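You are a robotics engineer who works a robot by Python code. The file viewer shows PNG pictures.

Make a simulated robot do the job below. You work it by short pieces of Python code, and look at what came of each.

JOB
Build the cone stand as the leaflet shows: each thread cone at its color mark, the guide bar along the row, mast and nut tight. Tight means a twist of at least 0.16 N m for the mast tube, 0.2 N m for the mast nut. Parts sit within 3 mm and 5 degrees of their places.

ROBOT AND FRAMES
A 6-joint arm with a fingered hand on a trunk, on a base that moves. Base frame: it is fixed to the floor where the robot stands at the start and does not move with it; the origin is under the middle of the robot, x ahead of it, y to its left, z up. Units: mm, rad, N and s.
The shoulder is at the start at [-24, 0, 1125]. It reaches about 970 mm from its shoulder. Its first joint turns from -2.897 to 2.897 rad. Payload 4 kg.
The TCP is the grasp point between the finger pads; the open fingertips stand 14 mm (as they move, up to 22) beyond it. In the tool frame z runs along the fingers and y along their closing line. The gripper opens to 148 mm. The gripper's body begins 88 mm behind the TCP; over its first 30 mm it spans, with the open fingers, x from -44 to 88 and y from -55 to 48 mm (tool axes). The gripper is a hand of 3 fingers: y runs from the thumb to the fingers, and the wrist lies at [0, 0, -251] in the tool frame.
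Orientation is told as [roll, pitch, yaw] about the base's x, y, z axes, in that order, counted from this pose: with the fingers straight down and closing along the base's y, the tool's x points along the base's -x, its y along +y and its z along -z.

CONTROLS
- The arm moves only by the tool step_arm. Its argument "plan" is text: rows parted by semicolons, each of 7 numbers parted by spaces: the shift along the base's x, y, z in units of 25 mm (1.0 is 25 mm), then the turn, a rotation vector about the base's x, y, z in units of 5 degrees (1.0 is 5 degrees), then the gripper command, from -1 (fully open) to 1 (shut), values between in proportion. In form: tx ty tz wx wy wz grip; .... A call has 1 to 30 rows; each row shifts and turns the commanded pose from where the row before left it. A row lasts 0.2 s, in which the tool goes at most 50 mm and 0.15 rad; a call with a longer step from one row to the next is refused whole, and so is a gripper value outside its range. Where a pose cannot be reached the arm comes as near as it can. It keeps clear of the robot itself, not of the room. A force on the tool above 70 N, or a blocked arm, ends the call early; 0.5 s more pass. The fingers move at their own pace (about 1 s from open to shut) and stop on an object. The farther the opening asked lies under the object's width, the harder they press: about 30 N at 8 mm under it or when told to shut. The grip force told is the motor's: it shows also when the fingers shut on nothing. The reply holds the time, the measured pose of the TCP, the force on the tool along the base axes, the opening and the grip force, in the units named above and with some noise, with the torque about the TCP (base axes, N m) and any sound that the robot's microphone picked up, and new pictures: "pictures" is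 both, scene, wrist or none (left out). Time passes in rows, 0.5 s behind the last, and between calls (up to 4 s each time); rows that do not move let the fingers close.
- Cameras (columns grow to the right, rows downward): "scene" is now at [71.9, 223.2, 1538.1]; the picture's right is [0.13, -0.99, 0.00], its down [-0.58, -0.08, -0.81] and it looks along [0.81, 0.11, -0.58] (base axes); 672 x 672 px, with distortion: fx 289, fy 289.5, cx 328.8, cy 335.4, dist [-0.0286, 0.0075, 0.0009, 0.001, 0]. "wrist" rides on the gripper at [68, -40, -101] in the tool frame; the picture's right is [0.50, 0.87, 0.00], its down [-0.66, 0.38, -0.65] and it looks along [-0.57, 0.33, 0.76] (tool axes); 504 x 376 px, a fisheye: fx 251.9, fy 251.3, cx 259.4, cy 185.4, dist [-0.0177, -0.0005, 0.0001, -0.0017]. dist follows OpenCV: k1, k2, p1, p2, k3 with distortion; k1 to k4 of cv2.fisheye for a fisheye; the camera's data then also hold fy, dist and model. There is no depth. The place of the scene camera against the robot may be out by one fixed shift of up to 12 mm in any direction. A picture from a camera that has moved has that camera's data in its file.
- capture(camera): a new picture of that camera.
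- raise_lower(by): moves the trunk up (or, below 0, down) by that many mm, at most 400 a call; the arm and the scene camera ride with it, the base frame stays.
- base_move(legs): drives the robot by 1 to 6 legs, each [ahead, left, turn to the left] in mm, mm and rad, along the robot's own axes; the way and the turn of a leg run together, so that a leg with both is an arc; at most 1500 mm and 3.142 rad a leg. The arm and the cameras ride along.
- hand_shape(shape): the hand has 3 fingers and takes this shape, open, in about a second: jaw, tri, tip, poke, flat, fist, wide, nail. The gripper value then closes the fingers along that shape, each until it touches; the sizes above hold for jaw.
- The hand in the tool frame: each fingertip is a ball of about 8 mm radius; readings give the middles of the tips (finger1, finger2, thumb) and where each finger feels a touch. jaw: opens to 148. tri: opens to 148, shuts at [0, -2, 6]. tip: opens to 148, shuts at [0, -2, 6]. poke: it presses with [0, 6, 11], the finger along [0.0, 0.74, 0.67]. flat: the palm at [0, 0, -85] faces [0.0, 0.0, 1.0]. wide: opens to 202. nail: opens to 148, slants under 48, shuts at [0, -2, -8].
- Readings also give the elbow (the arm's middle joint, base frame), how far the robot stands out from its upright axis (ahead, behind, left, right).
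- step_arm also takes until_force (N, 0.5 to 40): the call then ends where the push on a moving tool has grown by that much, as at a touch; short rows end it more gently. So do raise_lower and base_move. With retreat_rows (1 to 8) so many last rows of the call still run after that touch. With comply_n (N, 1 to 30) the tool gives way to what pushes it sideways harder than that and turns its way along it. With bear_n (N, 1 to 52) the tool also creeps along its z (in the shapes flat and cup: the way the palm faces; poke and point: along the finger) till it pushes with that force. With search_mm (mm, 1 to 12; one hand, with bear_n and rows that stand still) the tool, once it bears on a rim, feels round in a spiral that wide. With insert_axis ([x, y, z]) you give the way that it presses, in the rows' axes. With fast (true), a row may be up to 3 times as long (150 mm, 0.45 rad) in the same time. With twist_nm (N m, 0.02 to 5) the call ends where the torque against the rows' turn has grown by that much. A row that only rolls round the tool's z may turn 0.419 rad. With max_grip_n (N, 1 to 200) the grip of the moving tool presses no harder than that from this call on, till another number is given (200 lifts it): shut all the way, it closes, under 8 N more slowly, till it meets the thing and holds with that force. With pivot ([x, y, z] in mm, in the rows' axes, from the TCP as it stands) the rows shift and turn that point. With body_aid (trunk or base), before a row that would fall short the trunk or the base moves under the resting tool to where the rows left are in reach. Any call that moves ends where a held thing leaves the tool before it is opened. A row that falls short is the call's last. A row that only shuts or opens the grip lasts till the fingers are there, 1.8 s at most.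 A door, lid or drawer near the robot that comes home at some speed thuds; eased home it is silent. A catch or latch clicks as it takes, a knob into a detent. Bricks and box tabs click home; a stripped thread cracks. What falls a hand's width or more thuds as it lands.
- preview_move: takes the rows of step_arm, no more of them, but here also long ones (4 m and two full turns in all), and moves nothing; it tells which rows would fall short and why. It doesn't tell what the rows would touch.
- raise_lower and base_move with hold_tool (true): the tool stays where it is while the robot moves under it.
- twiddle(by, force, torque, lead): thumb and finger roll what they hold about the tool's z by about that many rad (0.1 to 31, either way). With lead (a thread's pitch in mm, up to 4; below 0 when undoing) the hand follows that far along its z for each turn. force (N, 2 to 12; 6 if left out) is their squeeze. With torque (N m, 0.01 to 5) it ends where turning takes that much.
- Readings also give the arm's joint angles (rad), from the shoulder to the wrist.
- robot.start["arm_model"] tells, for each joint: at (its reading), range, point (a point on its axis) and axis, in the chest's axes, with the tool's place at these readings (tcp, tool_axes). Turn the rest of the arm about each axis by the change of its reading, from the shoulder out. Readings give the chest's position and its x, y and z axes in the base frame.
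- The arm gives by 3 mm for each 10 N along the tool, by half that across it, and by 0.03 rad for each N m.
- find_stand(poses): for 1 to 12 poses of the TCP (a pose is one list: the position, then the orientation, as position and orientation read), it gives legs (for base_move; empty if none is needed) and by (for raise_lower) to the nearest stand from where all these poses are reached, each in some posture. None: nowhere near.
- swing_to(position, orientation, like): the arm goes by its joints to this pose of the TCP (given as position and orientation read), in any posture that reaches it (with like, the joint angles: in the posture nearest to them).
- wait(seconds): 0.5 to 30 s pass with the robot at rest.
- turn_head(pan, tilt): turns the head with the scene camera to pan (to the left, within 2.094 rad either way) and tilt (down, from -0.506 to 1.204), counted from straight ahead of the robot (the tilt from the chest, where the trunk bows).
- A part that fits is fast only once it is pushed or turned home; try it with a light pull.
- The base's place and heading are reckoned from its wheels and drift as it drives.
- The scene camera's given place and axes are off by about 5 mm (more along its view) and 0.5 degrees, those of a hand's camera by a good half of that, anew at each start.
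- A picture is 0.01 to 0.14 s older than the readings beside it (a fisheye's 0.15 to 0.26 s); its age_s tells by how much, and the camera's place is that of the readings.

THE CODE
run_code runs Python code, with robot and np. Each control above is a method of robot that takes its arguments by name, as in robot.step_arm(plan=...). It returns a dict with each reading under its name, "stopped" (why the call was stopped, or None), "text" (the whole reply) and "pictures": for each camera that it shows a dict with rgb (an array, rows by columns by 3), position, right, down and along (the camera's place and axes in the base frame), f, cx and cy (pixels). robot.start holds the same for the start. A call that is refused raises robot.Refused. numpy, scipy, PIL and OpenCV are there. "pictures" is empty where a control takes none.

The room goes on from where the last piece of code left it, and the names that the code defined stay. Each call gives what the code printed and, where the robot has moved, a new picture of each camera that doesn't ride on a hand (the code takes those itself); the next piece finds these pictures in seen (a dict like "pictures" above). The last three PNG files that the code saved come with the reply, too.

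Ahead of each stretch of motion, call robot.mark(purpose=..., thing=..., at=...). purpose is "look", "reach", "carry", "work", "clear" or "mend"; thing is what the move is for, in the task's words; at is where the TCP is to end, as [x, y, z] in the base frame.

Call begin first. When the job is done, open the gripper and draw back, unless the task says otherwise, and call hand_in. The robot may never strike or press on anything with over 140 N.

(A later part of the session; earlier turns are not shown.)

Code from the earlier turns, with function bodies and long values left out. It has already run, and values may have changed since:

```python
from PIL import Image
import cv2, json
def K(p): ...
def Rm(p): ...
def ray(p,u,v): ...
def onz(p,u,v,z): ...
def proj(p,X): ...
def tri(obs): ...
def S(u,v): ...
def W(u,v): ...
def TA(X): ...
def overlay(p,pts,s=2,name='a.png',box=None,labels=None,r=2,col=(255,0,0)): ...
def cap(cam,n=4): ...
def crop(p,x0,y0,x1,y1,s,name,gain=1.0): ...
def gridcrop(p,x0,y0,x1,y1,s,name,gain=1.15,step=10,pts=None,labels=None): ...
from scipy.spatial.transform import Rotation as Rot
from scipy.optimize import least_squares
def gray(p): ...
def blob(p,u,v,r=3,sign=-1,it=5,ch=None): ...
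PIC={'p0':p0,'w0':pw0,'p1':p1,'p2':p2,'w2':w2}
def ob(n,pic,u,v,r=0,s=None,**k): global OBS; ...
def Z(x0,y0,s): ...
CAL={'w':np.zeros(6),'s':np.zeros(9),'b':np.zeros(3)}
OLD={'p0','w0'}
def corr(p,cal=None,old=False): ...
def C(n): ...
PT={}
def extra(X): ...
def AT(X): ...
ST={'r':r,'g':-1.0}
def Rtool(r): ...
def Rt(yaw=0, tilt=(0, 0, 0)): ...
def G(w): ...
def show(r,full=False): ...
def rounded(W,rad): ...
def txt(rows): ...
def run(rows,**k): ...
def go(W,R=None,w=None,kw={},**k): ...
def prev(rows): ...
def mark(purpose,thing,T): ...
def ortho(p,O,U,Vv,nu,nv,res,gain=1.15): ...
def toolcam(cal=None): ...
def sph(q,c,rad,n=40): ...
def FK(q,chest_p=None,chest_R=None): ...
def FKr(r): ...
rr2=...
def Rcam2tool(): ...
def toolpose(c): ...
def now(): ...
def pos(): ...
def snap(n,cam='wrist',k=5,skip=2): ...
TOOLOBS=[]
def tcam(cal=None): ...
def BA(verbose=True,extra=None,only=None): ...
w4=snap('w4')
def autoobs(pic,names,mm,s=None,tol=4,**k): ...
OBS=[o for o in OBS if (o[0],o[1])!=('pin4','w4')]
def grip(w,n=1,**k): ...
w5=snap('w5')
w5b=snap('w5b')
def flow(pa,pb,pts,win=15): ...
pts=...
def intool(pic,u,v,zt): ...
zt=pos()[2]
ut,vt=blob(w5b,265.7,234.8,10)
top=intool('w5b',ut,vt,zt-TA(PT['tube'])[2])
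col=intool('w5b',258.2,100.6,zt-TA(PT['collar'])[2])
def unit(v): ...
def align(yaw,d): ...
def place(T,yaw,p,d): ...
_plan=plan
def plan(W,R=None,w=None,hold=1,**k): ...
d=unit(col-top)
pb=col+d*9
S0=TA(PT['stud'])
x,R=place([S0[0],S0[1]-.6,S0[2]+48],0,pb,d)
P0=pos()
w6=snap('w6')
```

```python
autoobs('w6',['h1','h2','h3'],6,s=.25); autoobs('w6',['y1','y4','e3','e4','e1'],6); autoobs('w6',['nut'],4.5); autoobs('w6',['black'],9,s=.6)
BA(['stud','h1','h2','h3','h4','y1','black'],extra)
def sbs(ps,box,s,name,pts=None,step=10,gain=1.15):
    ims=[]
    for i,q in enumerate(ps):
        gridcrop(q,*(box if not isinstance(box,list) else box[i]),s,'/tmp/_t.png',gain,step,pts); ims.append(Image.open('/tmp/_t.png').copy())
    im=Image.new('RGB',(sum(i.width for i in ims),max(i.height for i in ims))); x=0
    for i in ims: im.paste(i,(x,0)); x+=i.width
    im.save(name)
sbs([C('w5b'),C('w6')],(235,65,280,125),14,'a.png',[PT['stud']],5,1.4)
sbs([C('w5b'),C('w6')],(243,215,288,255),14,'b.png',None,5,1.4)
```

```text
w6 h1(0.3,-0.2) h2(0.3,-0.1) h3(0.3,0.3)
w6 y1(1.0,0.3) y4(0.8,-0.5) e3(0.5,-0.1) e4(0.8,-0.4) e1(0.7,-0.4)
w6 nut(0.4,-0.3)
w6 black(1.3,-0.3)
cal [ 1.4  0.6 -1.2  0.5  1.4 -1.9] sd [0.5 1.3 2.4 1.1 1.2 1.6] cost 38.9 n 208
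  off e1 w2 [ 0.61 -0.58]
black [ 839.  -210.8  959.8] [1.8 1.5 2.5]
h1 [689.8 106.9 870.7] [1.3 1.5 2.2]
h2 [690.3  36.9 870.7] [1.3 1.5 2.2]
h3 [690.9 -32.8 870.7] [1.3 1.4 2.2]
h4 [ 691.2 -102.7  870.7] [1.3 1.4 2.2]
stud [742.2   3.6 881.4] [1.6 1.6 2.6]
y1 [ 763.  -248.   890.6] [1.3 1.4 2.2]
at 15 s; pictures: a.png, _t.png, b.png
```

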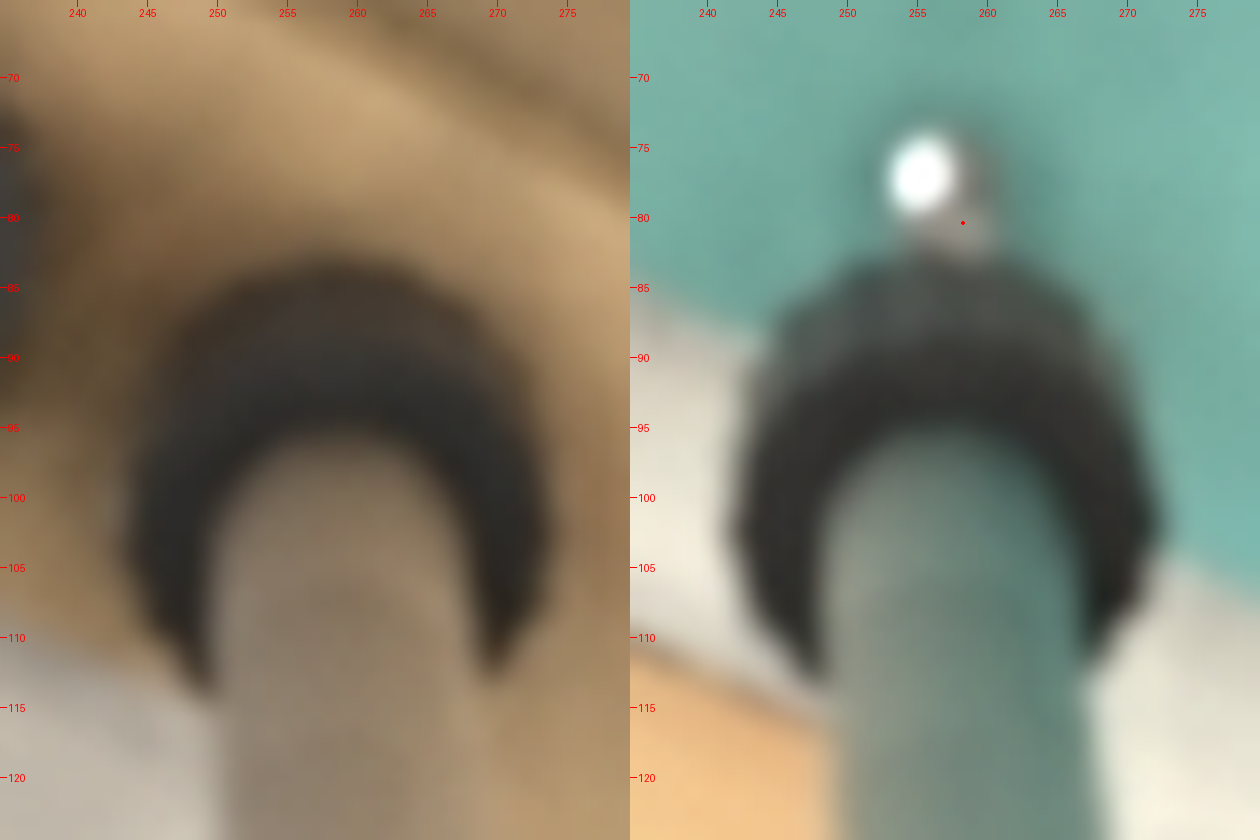

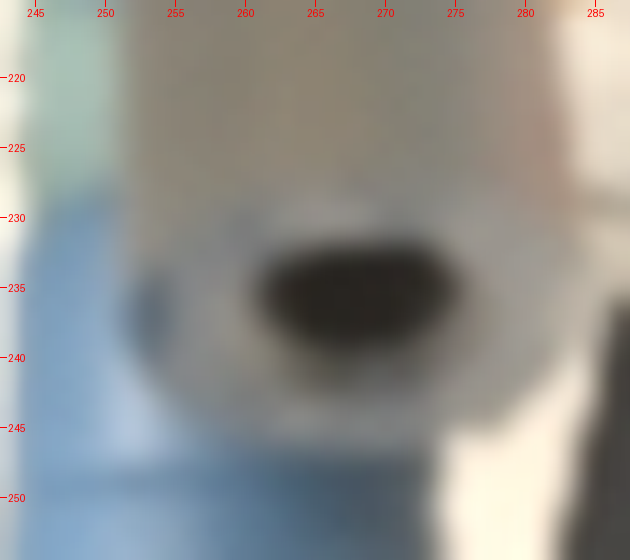

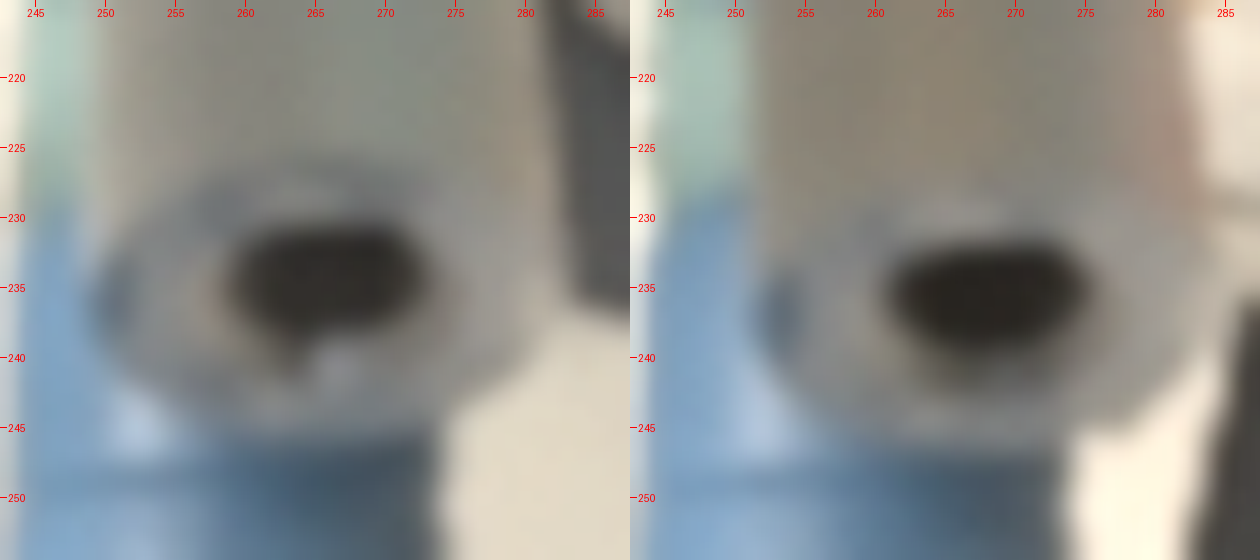

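```python
def circ(c,d,rad,n=36):
    d=unit(d); e1=unit(np.cross(d,[1.,0,0])); e2=np.cross(d,e1)
    return [np.array(c)+rad*(np.cos(t)*e1+np.sin(t)*e2) for t in np.linspace(0,2*np.pi,n,endpoint=False)]
def tview(pic):
    q=tcam(); q['rgb']=PIC[pic]['rgb']; return q
def sbs(ps,box,s,name,pts=None,step=10,gain=1.15):
    ims=[]
    for i,q in enumerate(ps):
        gridcrop(q,*(box if not isinstance(box,list) else box[i]),s,'/tmp/_t.bmp',gain,step,pts[i] if isinstance(pts,tuple) else pts); ims.append(Image.open('/tmp/_t.bmp').copy())
    im=Image.new('RGB',(sum(i.width for i in ims),max(i.height for i in ims))); x=0
    for i in ims: im.paste(i,(x,0)); x+=i.width
    im.save(name)
ob('tube','w4',258.7,224.1,s=.5); ob('tube','w3',263.9,131.3,s=.4); ob('stud','w6',257.6,80.6,s=.5)
BA(['stud','tube','pb4'],extra)
z5=TA(toolpose(w5b)[0])[2]
top=intool('w6',267.6,237,z5-TA(PT['tube'])[2]); ct=intool('w6',257.0,102.3,z5-888); d=unit(ct-top); pb=ct+d*16
print(top,ct,pb,np.degrees(d[:2]))
x,R=toolpose(w6)
print('tube bottom',TA(x+R@pb),'axis',np.degrees(TA(R@d)[:2]),'stud',TA(PT['stud']))
S=PT['stud']; 
pts=[x+R@p_ for p_ in circ(ct,d,12.3)+circ(pb,d,12.3)+circ(ct,d,7)+circ(top,d,6.8)]+circ(S,[0,0,1],3.8,12)+circ([S[0],S[1],PT['h1'][2]],[0,0,1],3.8,12)
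sbs([C('w6'),C('w6')],[(235,65,280,125),(243,215,288,255)],14,'a.png',pts,5,1.4)
```

```text
cal [ 1.4  0.6 -1.2  0.4  1.4 -2. ] sd [0.4 1.3 2.4 1.1 1.2 1.6] cost 39.4 n 210
  off e1 w2 [ 0.6  -0.59]
pb4 [909.8   2.4 872.2] [1.6 2.  3.1]
stud [742.6   3.  882.2] [1.3 1.5 2.2]
tube [ 910.5  -91.5 1019.2] [1.3 1.4 2.2]
[ -3.46380684   6.79369854 -37.08593956] [-0.23616963 -1.60450964 94.11251012] [  0.15652704  -2.62629372 110.07502078] [ 1.40624134 -3.65899472]
tube bottom [741.13721977   0.19419044 930.74443172] axis [-0.53097878 -1.77346766] stud [742.59264807   3.02621663 882.22555232]
at 15 s; pictures: a.png
```

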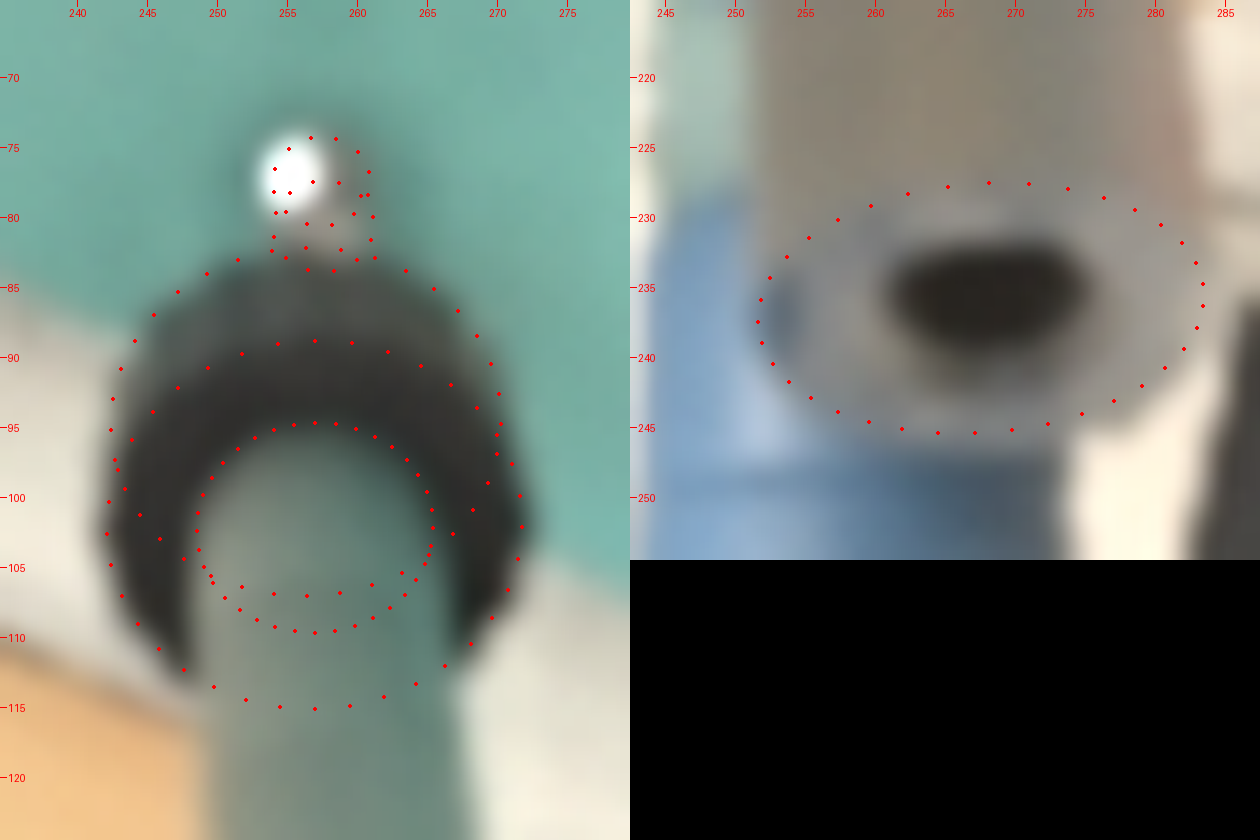

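```python
S0=TA(PT['stud']); x,R=place([S0[0],S0[1],S0[2]+4],0,pb,d); print(x)
go([x+[0,0,18],x],R,rad=10,rwin=(0,.7),vmax=16,acc=6,hold=2)
w7=snap('w7'); print(pos())
autoobs('w7',['h1','h2','h3'],6,s=.25); autoobs('w7',['y1','y4','e3','e4','e1'],6)
def tubechk(pic):
    x,R=toolpose(PIC[pic])
    print('tube bottom',TA(x+R@pb),'axis',np.degrees(TA(R@d)[:2]),'stud',TA(PT['stud']))
    pts=[x+R@p_ for p_ in circ(ct,d,12.3)+circ(pb,d,12.3)+circ(ct,d,7)+circ(top,d,6.8)]
    sbs([C(pic),C(pic)],[(235,65,280,125),(243,215,288,255)],14,'a.png',pts,5,1.4)
tubechk('w7')
```

```text
[740.04543644  -1.38253064 996.21421892]
t 16.9 T [739.8   0.2 996.1] yaw 0.0 zax [1.43 3.66] F [ 0.6  0.1 -0.4] M [ 0.01  -0.003  0.04 ] w 8.8 ff 30.1 stop None
   tips [[9.0, 5.2, 5.5], [-12.6, 7.5, 5.0], [-0.6, -8.5, 4.0]] q [-0.089, 0.164, 0.0, 2.094, 0.075, 0.721, -1.538]
   | mean force: [-0.06, 0.27, -0.63]
   | touch: [[5.7, 4.2, 4.9], [-8.2, 6.1, 5.1], [-1.0, -3.4, 5.8]]
   | joints allow a turn about the tool's z of: [4.538, -1.396]
[740.65060961  -2.02485927 995.91131512]
w7 h1(-1.0,-1.1) h2(-1.3,-0.9) h3(-1.5,-0.6)
w7 y1(-5.7,-4.0)X y4(-0.1,0.0) e3(0.9,13.7)X e4(-0.4,-0.3) e1(-0.7,-0.8)
tube bottom [743.21804293   2.41697395 885.92444989] axis [0.01568115 0.0142693 ] stud [742.59264807   3.02621663 882.22555232]
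at 17 s; pictures: scene, a.png
```

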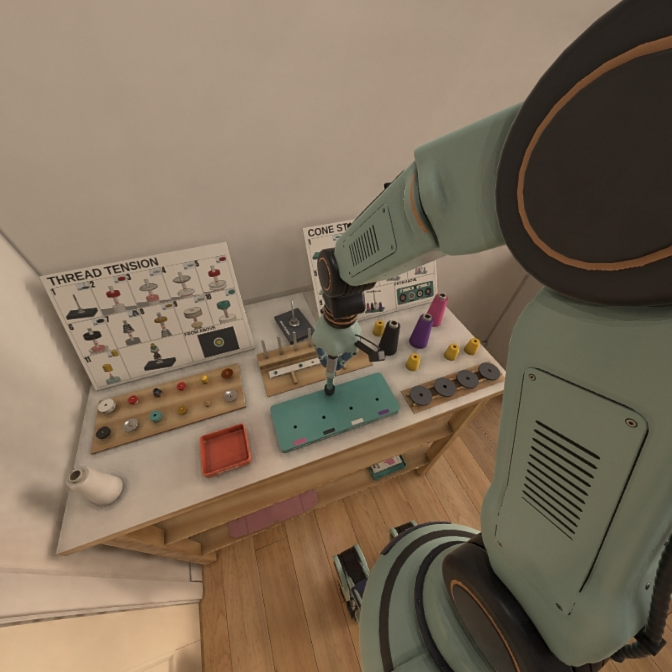

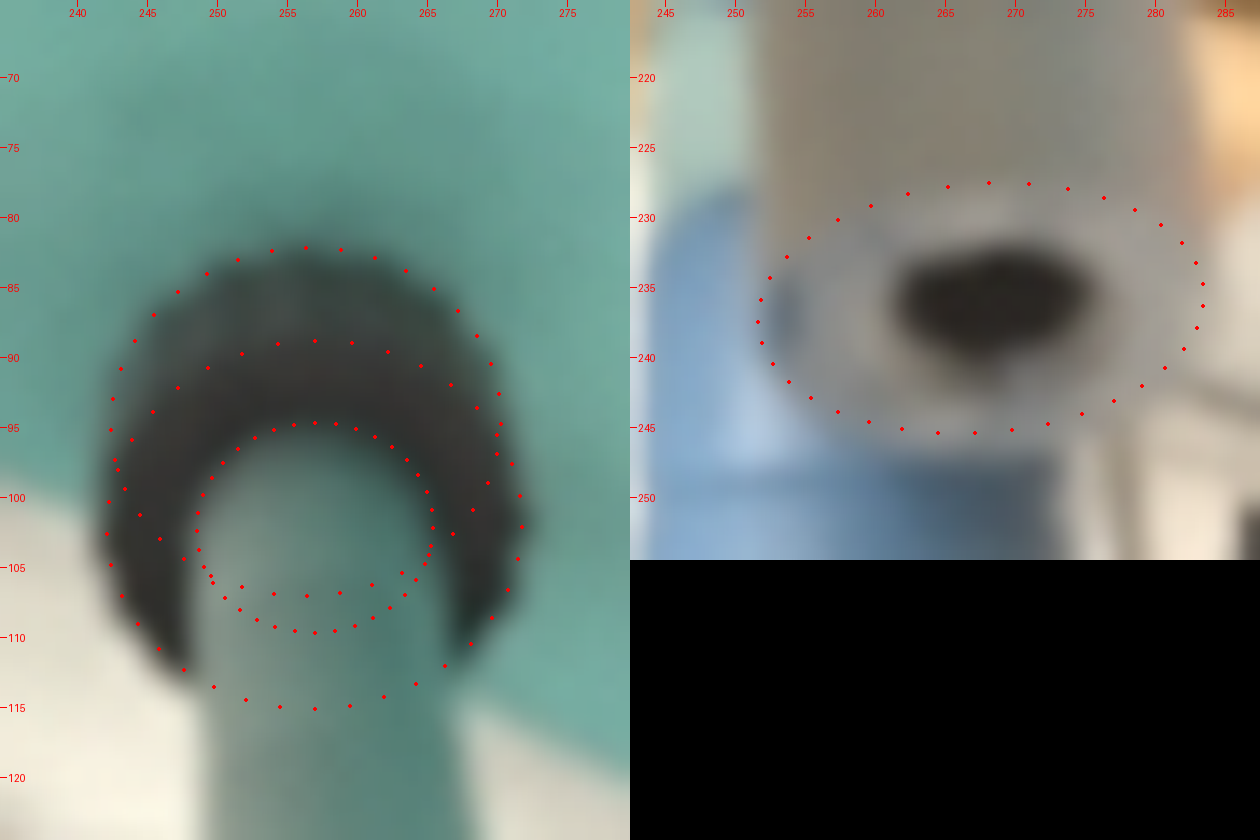

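```python
def loc(pic,names=None,sp=(1.2,1.2,1.0),sr=1.5):
    O=[o for o in OBS if o[1]==pic and o[0] in PT and (names is None or o[0] in names)]
    q0=C(pic); X=np.array([PT[o[0]] for o in O]); uv=np.array([o[2:4] for o in O]); sg=np.array([o[4] for o in O])[:,None]
    def mk(x):
        q=dict(q0); q['position']=q0['position']+x[:3]; q['right'],q['down'],q['along']=(Rot.from_rotvec(x[3:]*.001).as_matrix()@Rm(q0)).T; return q
    s=least_squares(lambda x:np.r_[((proj(mk(x),X)-uv)/sg).ravel(),x[:3]/sp,x[3:]/sr],np.zeros(6),loss='soft_l1',f_scale=2)
    print('loc',pic,TA(s.x[:3]).round(2),TA(s.x[3:]).round(1),'cost',round(s.cost,1),len(O))
    q=mk(s.x); q['dx']=s.x[:3]; q['dR']=Rot.from_rotvec(s.x[3:]*.001).as_matrix(); q['o0']=q0['position']
    x,R=toolpose(PIC[pic]); q['tool']=(q['position']+q['dR']@(x-q0['position']),q['dR']@R)
    return q
q=loc('w7'); x,R=q['tool']; e=TA(PT['stud']-(x+R@pb)); print(e)
def row(dT=(0,0,0),rv=(0,0,0),w=None):
    return [*(AT(np.array(dT,float))/25),*(AT(np.array(rv,float))/5),ST['g'] if w is None else G(w)]
rows=[row([e[0],e[1],-1.5])]+[row([0,0,-1.2])]*11
r=run(rows,until_force=3)
print(pos())
```

```text
loc w7 [-0.24  1.06  0.69] [ 0.9 -0.1 -1.8] cost 2.2 6
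[-0.49317708 -0.51235186 -4.44589172]
t 19.5 T [740.3  -1.2 984.4] yaw 0.0 zax [1.43 3.66] F [ 2.9  2.5 -2.4] M [-0.013  0.025  0.03 ] w 8.5 ff 29.4 stop stopped in row 10: the force on the tool changed by as much as was asked; the commanded pose now lies on the row's line, as far along as the tool got
   tips [[9.1, 6.1, 4.7], [-12.9, 7.4, 4.5], [-0.6, -7.0, 3.5]] q [-0.086, 0.183, 0.0, 2.105, 0.079, 0.689, -1.545]
   | touch: [[3.5, 5.6, 4.8], [-8.6, 6.2, 4.9], [-1.0, -2.5, 4.3]]
   | joints allow a turn about the tool's z of: [4.538, -1.396]
   | stopped in row 10: the force on the tool changed by as much as was asked; the commanded pose now lies on the row's line, as far along as the tool got
[740.22184694  -2.03419287 985.90411741]
at 20 s; pictures: scene
```

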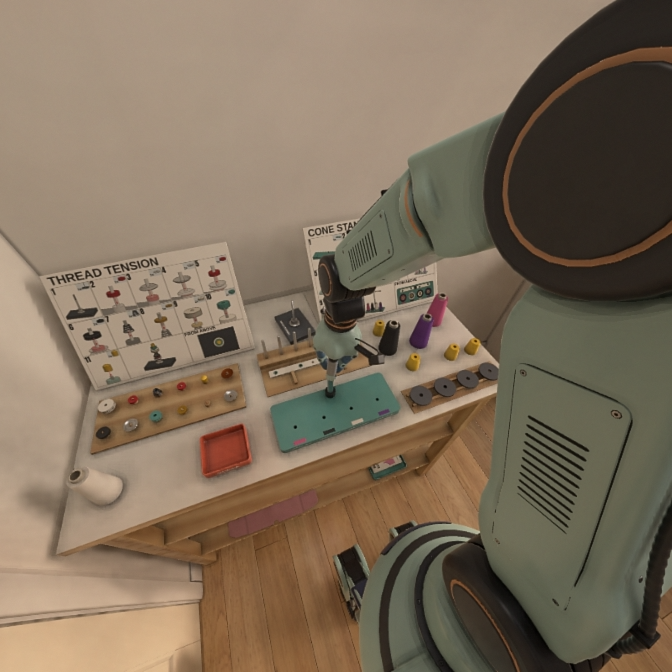

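```python
r=robot.wait(seconds=0.6); show(r)
w8=snap('w8'); autoobs('w8',['h1','h2','h3'],6,s=.25); autoobs('w8',['y4','e4','e1'],6); q=loc('w8')
tubechk('w8')
S=PT['stud']; zp=PT['h1'][2]
pts=circ([S[0],S[1],zp+5],[0,0,1],12.3)+circ([S[0],S[1],zp+21],[0,0,1],12.3)+circ([S[0],S[1],zp+5+147],[0,0,1],6.8)
sbs([q,q],[(235,65,280,125),(243,215,288,255)],14,'b.png',pts,5,1.4)
```

```text
t 20.1 T [740.3  -1.2 984.4] yaw 0.0 zax [1.43 3.66] F [ 2.9  1.6 -2.6] M [-0.038 -0.019  0.   ] w 8.6 ff 29.8 stop None
   tips [[9.1, 6.1, 4.7], [-12.9, 7.4, 4.5], [-0.6, -7.0, 3.5]] q [-0.087, 0.183, 0.0, 2.105, 0.079, 0.689, -1.545]
   | mean force: [2.47, 2.63, -1.82]
   | touch: [[5.1, 4.0, 4.5], [-9.4, 6.2, 5.4], [0.0, -2.7, 5.5]]
w8 h1(0.8,-0.8) h2(0.7,-1.0) h3(0.3,-1.2)
w8 y4(-0.0,-0.4) e4(0.3,-0.5) e1(0.5,-0.7)
loc w8 [ 0.92  0.13 -0.2 ] [ 0.3 -0.5 -1.1] cost 1.4 6
tube bottom [742.75574141   2.54640774 875.91858255] axis [0.04377572 0.07941821] stud [742.59264807   3.02621663 882.22555232]
at 20 s; pictures: scene, a.png, b.png
```

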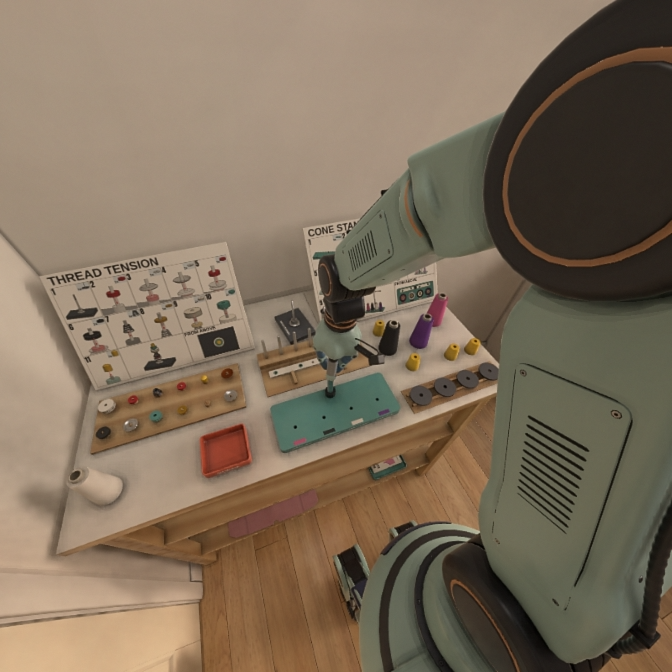

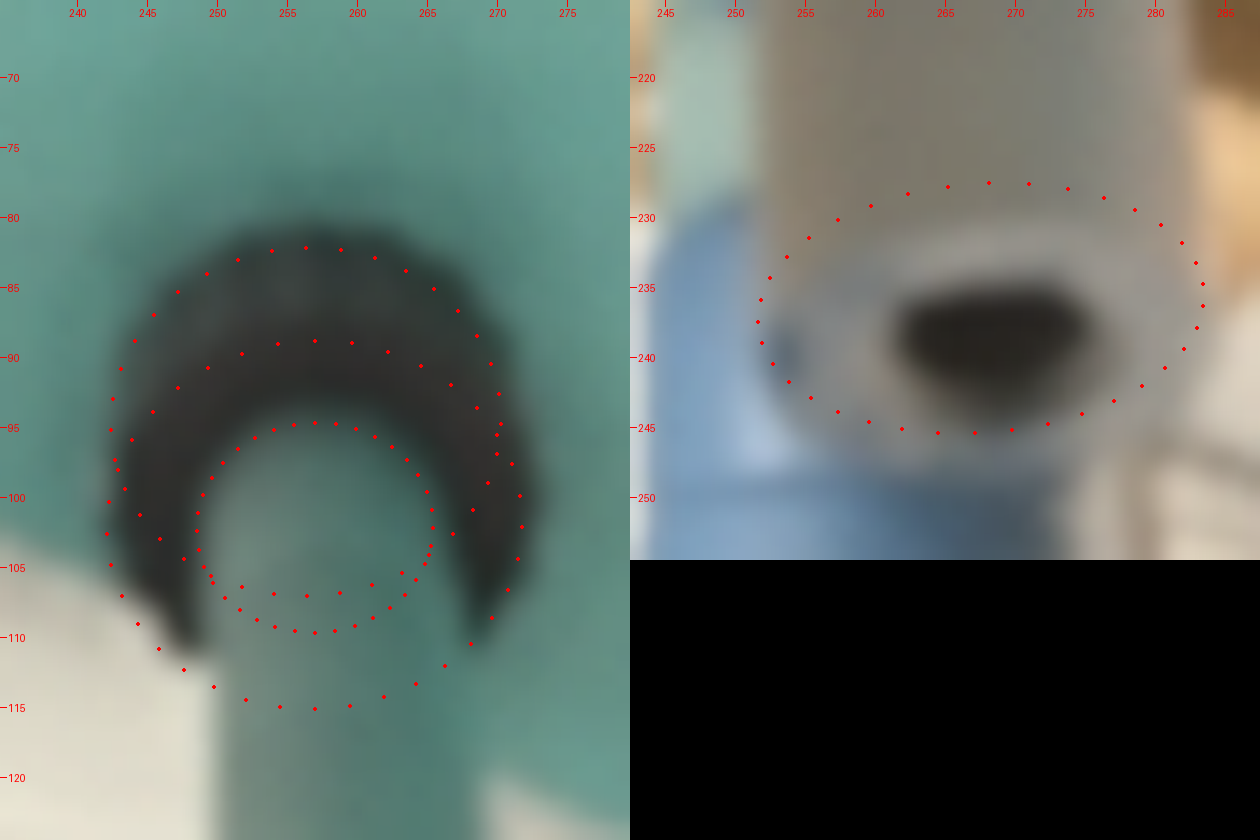

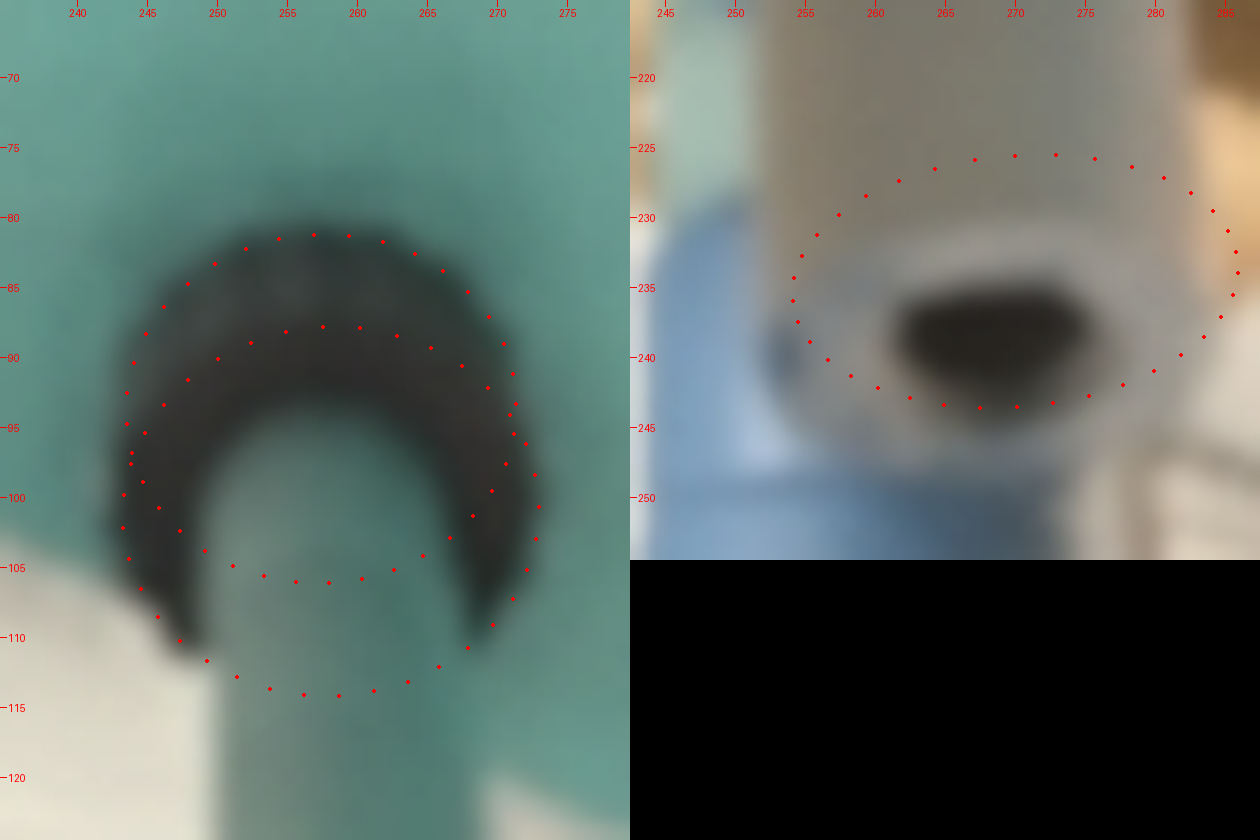

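```python
mark('work','mast tube',[742.3,3.2,981])
x,R=now(); T=TA(x); rv=np.degrees(TA(Rot.from_matrix(Rt(0)@R.T).as_rotvec())); dT=np.array([742.3,3.2,986])-T
rows=[row(w=28),row(dT/2,rv/2,28),row(dT/2,rv/2,28)]
run(rows); print(pos())
r=robot.twiddle(by=12.6,force=8,torque=0.23,lead=1.25); show(r)
w9=snap('w9'); print(pos())
gridcrop(C('w9'),0,0,504,376,2.5,'a.png',step=20,pts=[PT[n] for n in('stud','h1','h2','h3','h4')])
```

```text
t 21.7 T [742.6   4.1 985.4] yaw 0.2 zax [ 0.12 -0.23] F [ 0.4 -0.7  0.2] M [-0.019  0.038 -0.02 ] w 28.1 ff 0.0 stop None
   tips [[19.2, 10.7, 6.0], [-18.5, 11.5, 6.2], [-0.6, -22.7, 6.0]] q [-0.14, 0.202, 0.0, 2.07, -0.033, 0.737, -1.407]
   | joints allow a turn about the tool's z of: [4.363, -1.571]
[742.05016176   4.18432902 985.65996086]
t 62.6 T [743.3   3.  981.3] yaw -182.8 zax [-0.5   0.31] F [ 0.7 -0.2 -0.6] M [ 0.009  0.029 -0.03 ] w 15.7 ff 0.0 stop None
   tips [[15.7, 8.1, 6.3], [-14.1, 7.8, 5.6], [0.3, -16.7, 6.4]] q [-0.133, 0.218, 0.0, 2.059, -0.016, 0.74, 1.765]
   | mean force: [-0.1, -0.01, -0.02]
   | fingers rolled: 12.601
   | strokes: 5
[745.26907025   0.57942551 981.75724599]
at 63 s; pictures: scene, a.png
```

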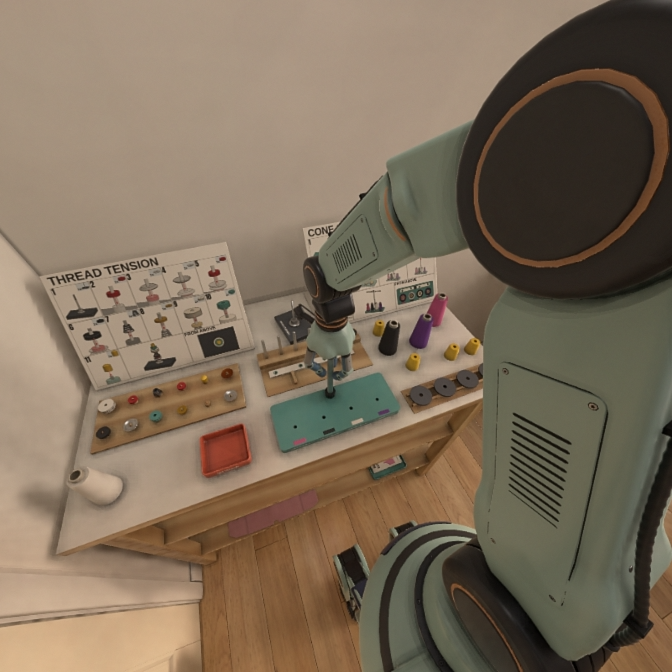

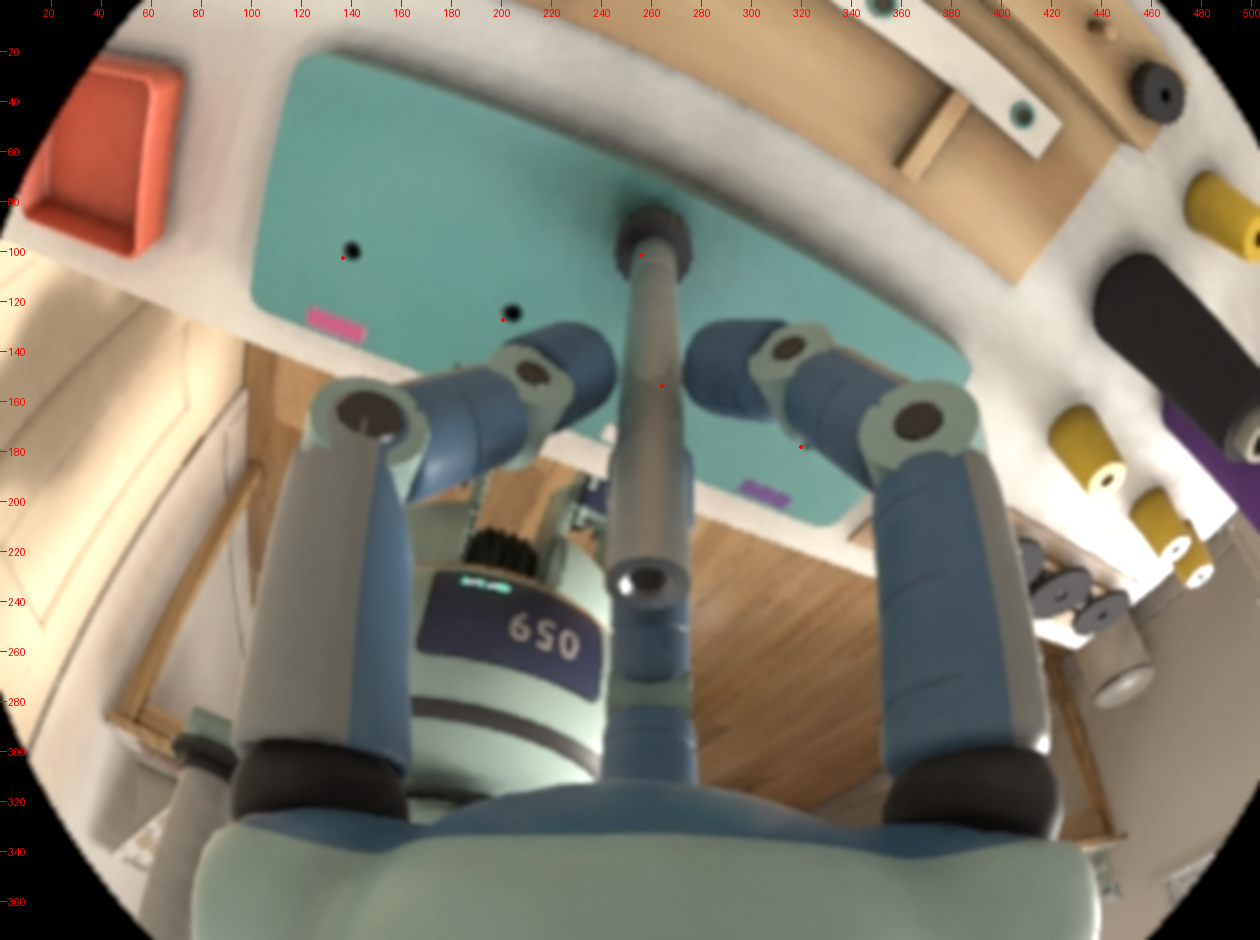

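```python
r=robot.twiddle(by=19,force=8,torque=0.23,lead=1.25); show(r)
r=robot.wait(seconds=0.5); ST['r']=r
w10=snap('w10'); print(pos())
gridcrop(C('w10'),0,0,504,376,2.5,'a.png',step=20,pts=[PT[n] for n in('stud','h1','h2','h3','h4')])
```

```text
t 126.5 T [743.3   3.  977.7] yaw -191.5 zax [-0.49  0.74] F [-0.6  0.7  0.7] M [-0.015 -0.048 -0.01 ] w 15.9 ff 0.1 stop None
   tips [[12.3, 8.0, 5.9], [-11.3, 7.0, 5.3], [-0.1, -13.7, 5.0]] q [-0.127, 0.227, 0.0, 2.063, -0.005, 0.726, 1.904]
   | mean force: [-0.43, -0.84, 0.3]
   | touch: [[6.1, 2.5, 5.0], [-6.1, 5.4, 5.1], -]
   | fingers rolled: 19.007
   | strokes: 7
[745.36643234   0.3925753  976.67216061]
at 127 s; pictures: scene, a.png
```

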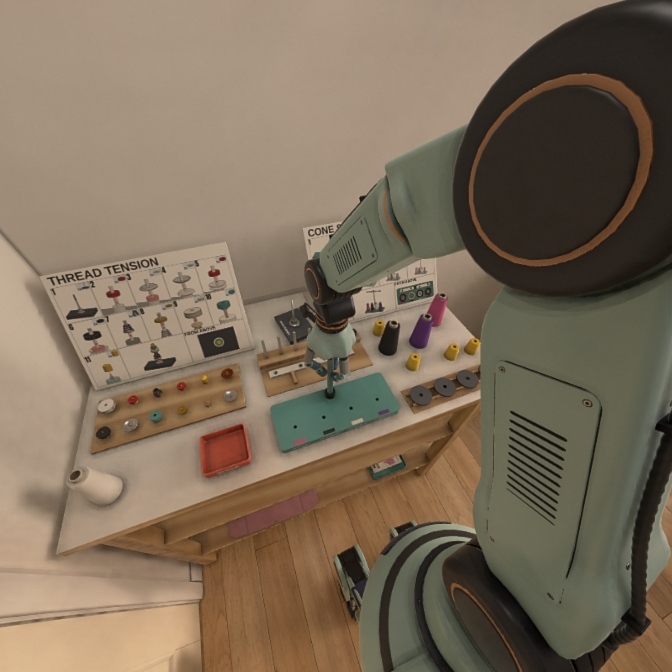

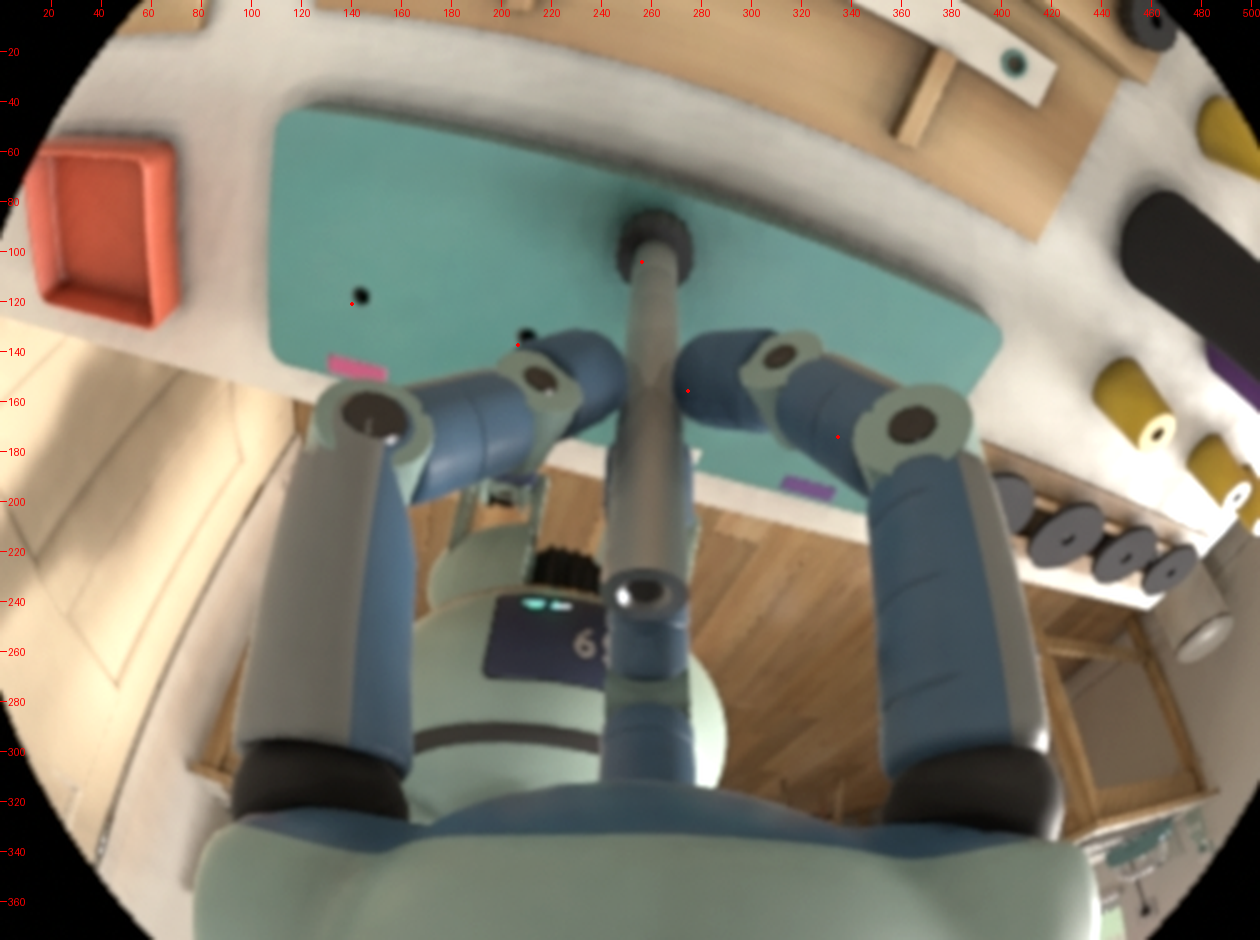

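```python
z=Z(0,0,2.5)
for n,uv,rr in [('h1',(352,251),5),('h2',(512,313),5.5),('e4',(1022,115),6),('nut',(1166,95),4),('y1',(1106,481),4.5),('y2',(1178,548),3)]: print(n,ob(n,'w9',*z(*uv),rr,s=.3))
for n,uv,rr in [('h1',(361,296),5),('e4',(1013,63),6),('nut',(1157,22),4),('y1',(1157,435),4.5),('y2',(1237,497),3),('d2',(1068,540),3),('d3',(1127,560),2.6),('d4',(1171,573),2.4)]: print(n,ob(n,'w10',*z(*uv),rr,s=.3 if n[0]!='d' else .6))
PIC['w2']['r']=rr2; PIC['w0']['r']=robot.start
PIC['w4']['r']=None
DD={}
def BA(verbose=True,extra=None,sp=.8,sr=.8):
    names=sorted({o[0] for o in OBS if sum(x[0]==o[0] for x in OBS)>1})
    X0=[PT[n] if n in PT else tri([(C(o[1]),o[2],o[3]) for o in OBS if o[0]==n])[0] for n in names]
    idx={n:i for i,n in enumerate(names)}; pics=sorted({o[1] for o in OBS if o[0] in idx})
    Gp={k:[o for o in OBS if o[1]==k and o[0] in idx] for k in pics}
    I={k:[idx[o[0]] for o in Gp[k]] for k in pics}; UV={k:np.array([o[2:4] for o in Gp[k]]) for k in pics}; SG={k:np.array([o[4] for o in Gp[k]])[:,None] for k in pics}
    R_={k:Rm(PIC[k]) for k in pics}
    def unpack(x): return {'w':x[:6]*[1,1,1,.001,.001,.001],'s':x[6:15]*[1,1,1,.001,.001,.001,1,1,1],'b':x[15:18]*[1,1,.001]},x[18:18+6*len(pics)].reshape(-1,6),x[18+6*len(pics):].reshape(-1,3)
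    def f(x):
        cal,D,X=unpack(x); res=[]
        for j,k in enumerate(pics):
            q=corr(PIC[k],cal,k in OLD); q['position']=q['position']+D[j,:3]
            R=Rot.from_rotvec(D[j,3:]*.001).as_matrix()@np.stack([q['right'],q['down'],q['along']],1); q['right'],q['down'],q['along']=R.T
            res.append(((proj(q,X[I[k]])-UV[k])/SG[k]).ravel())
        res.append(x[:18]/np.array([2,2,2.5,4,4,4, 3,3,5,6,6,6,6,6,6, 6,6,8]))
        res.append((D/np.array([sp]*3+[sr]*3)).ravel())
        q=tcam(cal)
        for t in TOOLOBS: res.append((proj(q,t[0])[0]-t[1:3])/np.array(t[3:5]))
        if extra: res.append(np.array(extra({n:X[i] for n,i in idx.items()})))
        return np.concatenate(res)
    x0=np.r_[CAL['w']*[1,1,1,1e3,1e3,1e3],CAL['s']*[1,1,1,1e3,1e3,1e3,1,1,1],CAL['b']*[1,1,1e3],np.ravel([DD.get(k,np.zeros(6)) for k in pics]),np.ravel(X0)]
    s=least_squares(f,x0,loss='soft_l1',f_scale=2,max_nfev=15)
    cal,D,X=unpack(s.x); CAL.update(cal); PT.update({n:X[i] for n,i in idx.items()}); DD.update({k:D[j] for j,k in enumerate(pics)})
    cov=np.linalg.inv(s.jac.T@s.jac); sd=np.sqrt(np.diag(cov)); n0=18+6*len(pics)
    print('cal',s.x[:6].round(1),'sd',sd[:6].round(1),'cost',round(s.cost,1),'n',len(s.fun)-len(s.x))
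    r=f(s.x); i=0
    for k in pics:
        for o in Gp[k]:
            e=r[i:i+2]; i+=2
            if np.hypot(*e)>3: print('  off',o[0],k,(e*o[4]).round(2))
    if verbose:
        for n,i in idx.items():
            if verbose is True or n in verbose: print(n,TA(X[i]).round(1),sd[n0+3*i:n0+3*i+3].round(1))
def CD(k):
    q=C(k); D=DD.get(k,np.zeros(6)); q['position']=q['position']+D[:3]; q['right'],q['down'],q['along']=(Rot.from_rotvec(D[3:]*.001).as_matrix()@Rm(q)).T; return q
BA(True,extra)
for k in DD:
    if k[0]=='w' and PIC[k].get('r'):
        print(k,'D',TA(DD[k][:3]).round(1),TA(DD[k][3:]).round(1),'read-cam',TA(PIC[k]['r']['position']-toolpose(PIC[k])[0]).round(1))
S=PT['stud']
for k,uv in (('w9',(258.8,232.5)),('w10',(257.8,237.3)),('w8',(268,239.7))):
    q=CD(k); dd=ray(q,*uv); t=((S-q['position'])[:2]@dd[:2])/(dd[:2]@dd[:2]); print(k,TA(q['position']+t*dd))
zp=PT['h1'][2]
pts=circ([S[0],S[1],zp],[0,0,1],12.3)+circ([S[0],S[1],zp+16],[0,0,1],12.3)+circ([S[0],S[1],zp+147],[0,0,1],6.8)
sbs([CD('w10'),CD('w10')],[(238,70,283,130),(236,215,281,255)],14,'b.png',pts,5,1.4)
```

```text
h1 (140.56, 99.98)
h2 (204.6, 124.81)
e4 (408.77, 45.77)
nut (465.73, 37.72)
y1 (442.49, 191.77)
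y2 (469.8, 219.43)
h1 (144.2, 118.03)
e4 (405.48, 25.13)
nut (462.08, 8.04)
y1 (462.61, 173.34)
y2 (494.41, 198.54)
d2 (426.88, 215.86)
d3 (450.31, 222.91)
d4 (467.97, 228.79)
cal [ 0.8  0.9  0.3  1.8 -1.8 -4.8] sd [0.5 1.2 1.4 1.3 1.6 1.9] cost 39.1 n 262
  off e1 w2 [ 0.58 -0.55]
bar [861.7  10.  858.3] [0.5 0.5 2. ]
black [ 840.3 -211.7  959.6] [1.4 0.8 2.2]
collar [912.7 -92.9 879.5] [1.  0.9 3.2]
d1 [ 668.9 -216.3  864.7] [0.7 0.6 1.9]
d2 [ 669.6 -288.2  864.7] [0.8 0.8 1.9]
d3 [ 670.4 -360.5  864.6] [1.  1.  1.9]
d4 [ 671.2 -432.7  864.6] [1.2 1.2 1.9]
e1 [860.8 114.7 859. ] [0.6 0.7 1.9]
e2 [861.3  44.9 859. ] [0.5 0.6 1.9]
e3 [862.1 -25.1 858.5] [0.4 0.5 1.9]
e4 [862.7 -95.1 858.6] [0.5 0.4 1.9]
h1 [691.2 105.7 868.5] [0.5 0.5 1.9]
h2 [691.8  35.7 868.5] [0.5 0.4 1.9]
h3 [692.5 -34.2 868.5] [0.4 0.4 1.9]
h4 [ 693.  -104.2  868.5] [0.5 0.5 1.9]
nut [ 912.6 -128.4  881.5] [0.6 0.5 1.9]
pb1 [910.  127.  872.1] [2.3 2.3 3.8]
pb2 [910.7  85.1 870.5] [2.3 2.1 3.8]
pb3 [910.5  43.2 870.8] [2.3 1.9 3.8]
pb4 [911.5   1.1 870.5] [1.2 1.5 2.9]
pin1 [909.8 127.1 939.6] [1.  1.4 2.1]
pin2 [910.3  85.1 940.4] [1.1 1.4 2.2]
pin3 [912.2  43.3 939.9] [2.  1.5 3. ]
pin4 [912.9   1.5 940.1] [2.1 1.4 3. ]
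pink [ 893.7 -399.8  960.4] [8.1 3.1 7. ]
purple [ 833.1 -311.   958.5] [7.3 3.5 6.7]
rodtip [ 911.4  -40.5 1005.2] [0.9 1.4 2.1]
stud [744.2   1.8 880.4] [0.6 0.6 2. ]
tube [ 912.3  -91.9 1017.7] [0.7 0.7 1.9]
y1 [ 764.7 -249.4  890.4] [0.6 0.7 1.9]
y2 [ 759.2 -372.2  890.3] [0.9 1.  1.9]
y3 [ 756.3 -440.5  890.4] [1.1 1.1 1.9]
y4 [ 910.5 -216.3  890.4] [0.7 0.7 1.9]
w0 D [ 0.2 -0.1  0. ] [-0.1 -0.1 -0.1] read-cam [ 0.5  2.5 -0.4]
w10 D [-0.2  0.6  0.6] [0.1 0.1 0.1] read-cam [-2.   2.5  0.9]
w2 D [-0.3  0.3 -0. ] [-0.2  0.3  1.4] read-cam [-0.9 -0.1 -1.4]
w3 D [0.3 0.6 0.2] [ 0.1 -0.2 -0. ] read-cam [-0.3  1.6 -1.5]
w5b D [ 0.1 -0.7 -0.5] [-0.2 -0.   0.1] read-cam [-0.1  0.8 -1.5]
w6 D [-0.2 -0.5 -0. ] [-0.2  0.  -0.1] read-cam [-1.2  0.5 -0.2]
w7 D [-0.3  0.5  0.3] [ 0.4  0.1 -0.6] read-cam [-0.8  2.3  0.2]
w8 D [ 0.9 -0.5 -0.5] [-0.1 -0.1 -0.2] read-cam [ 0.2  0.8 -1.5]
w9 D [-0.4  0.4  0.3] [ 0.1  0.  -0.4] read-cam [-2.   2.4 -0.5]
w9 [ 744.56121462    1.02674907 1021.31714434]
w10 [ 744.43568798    0.9857362  1018.70496175]
w8 [ 744.43920126    1.39971576 1023.72906497]
at 127 s; pictures: b.png
```

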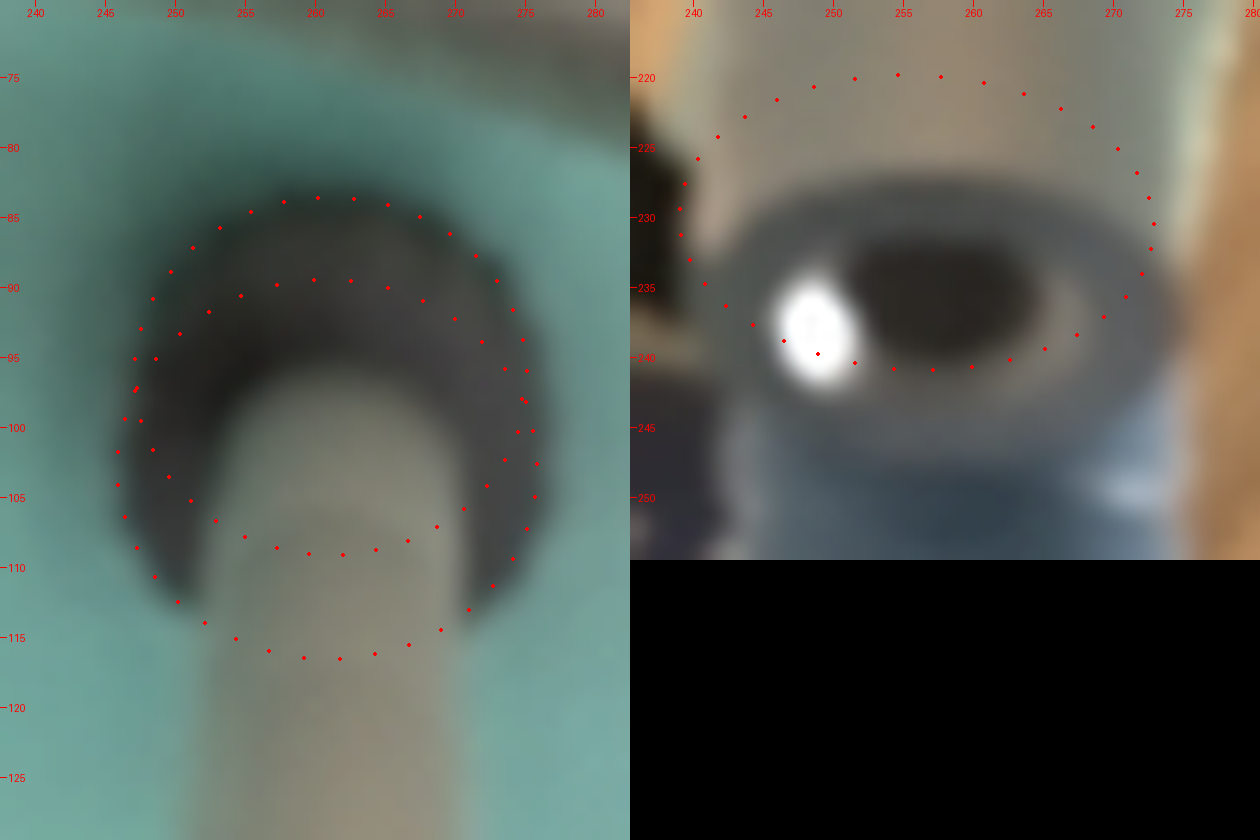

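```python
r=grip(0,1,max_grip_n=200)
r=run([row(rv=[0,0,-2.5])]*22,twist_nm=0.22)
r=robot.wait(seconds=0.5); show(r)
```

```text
t 127.7 T [743.3   3.5 976.3] yaw -191.5 zax [-0.49  0.74] F [ 1.   1.6 -1. ] M [0.013 0.006 0.01 ] w 13.6 ff 29.9 stop None
   tips [[10.2, 6.8, 4.2], [-10.7, 7.0, 5.0], [0.3, -10.5, 5.0]] q [-0.127, 0.229, 0.0, 2.065, -0.003, 0.724, 1.904]
   | mean force: [-0.46, 0.0, 0.48]
   | touch: [[6.1, 4.5, 3.8], [-6.1, 4.1, 4.8], [-0.7, -6.5, 5.0]]
   | joints allow a turn about the tool's z of: [1.047, -4.887]
t 132.3 T [743.4   4.5 976. ] yaw 138.1 zax [-0.33  0.92] F [-1.5 -0.6  0. ] M [ 0.016 -0.016  0.21 ] w 14.0 ff 29.8 stop stopped in row 13: the torque grew by the amount asked; the commanded pose is now the measured one
   tips [[11.1, 3.8, 4.1], [-9.5, 5.2, 4.0], [-0.5, -10.9, 4.0]] q [-0.126, 0.227, 0.0, 2.072, 0.0, 0.714, 2.429]
   | touch: [[7.0, 2.9, 3.8], [-6.1, 3.0, 4.0], [1.5, -6.4, 3.5]]
   | joints allow a turn about the tool's z of: [0.524, -5.411]
   | stopped in row 13: the torque grew by the amount asked; the commanded pose is now the measured one
t 132.8 T [743.3   4.5 976. ] yaw 138.1 zax [-0.33  0.92] F [ 0.2 -0.4  0.2] M [ 0.007 -0.044  0.26 ] w 14.0 ff 30.2 stop None
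   tips [[11.1, 3.8, 4.1], [-9.5, 5.2, 4.0], [-0.5, -10.9, 4.0]] q [-0.126, 0.227, 0.0, 2.07, 0.0, 0.716, 2.429]
   | mean force: [0.09, -0.8, -0.14]
   | touch: [[7.3, 3.0, 4.1], [-5.7, 2.7, 4.2], [1.6, -6.4, 4.2]]
at 133 s; pictures: scene
```

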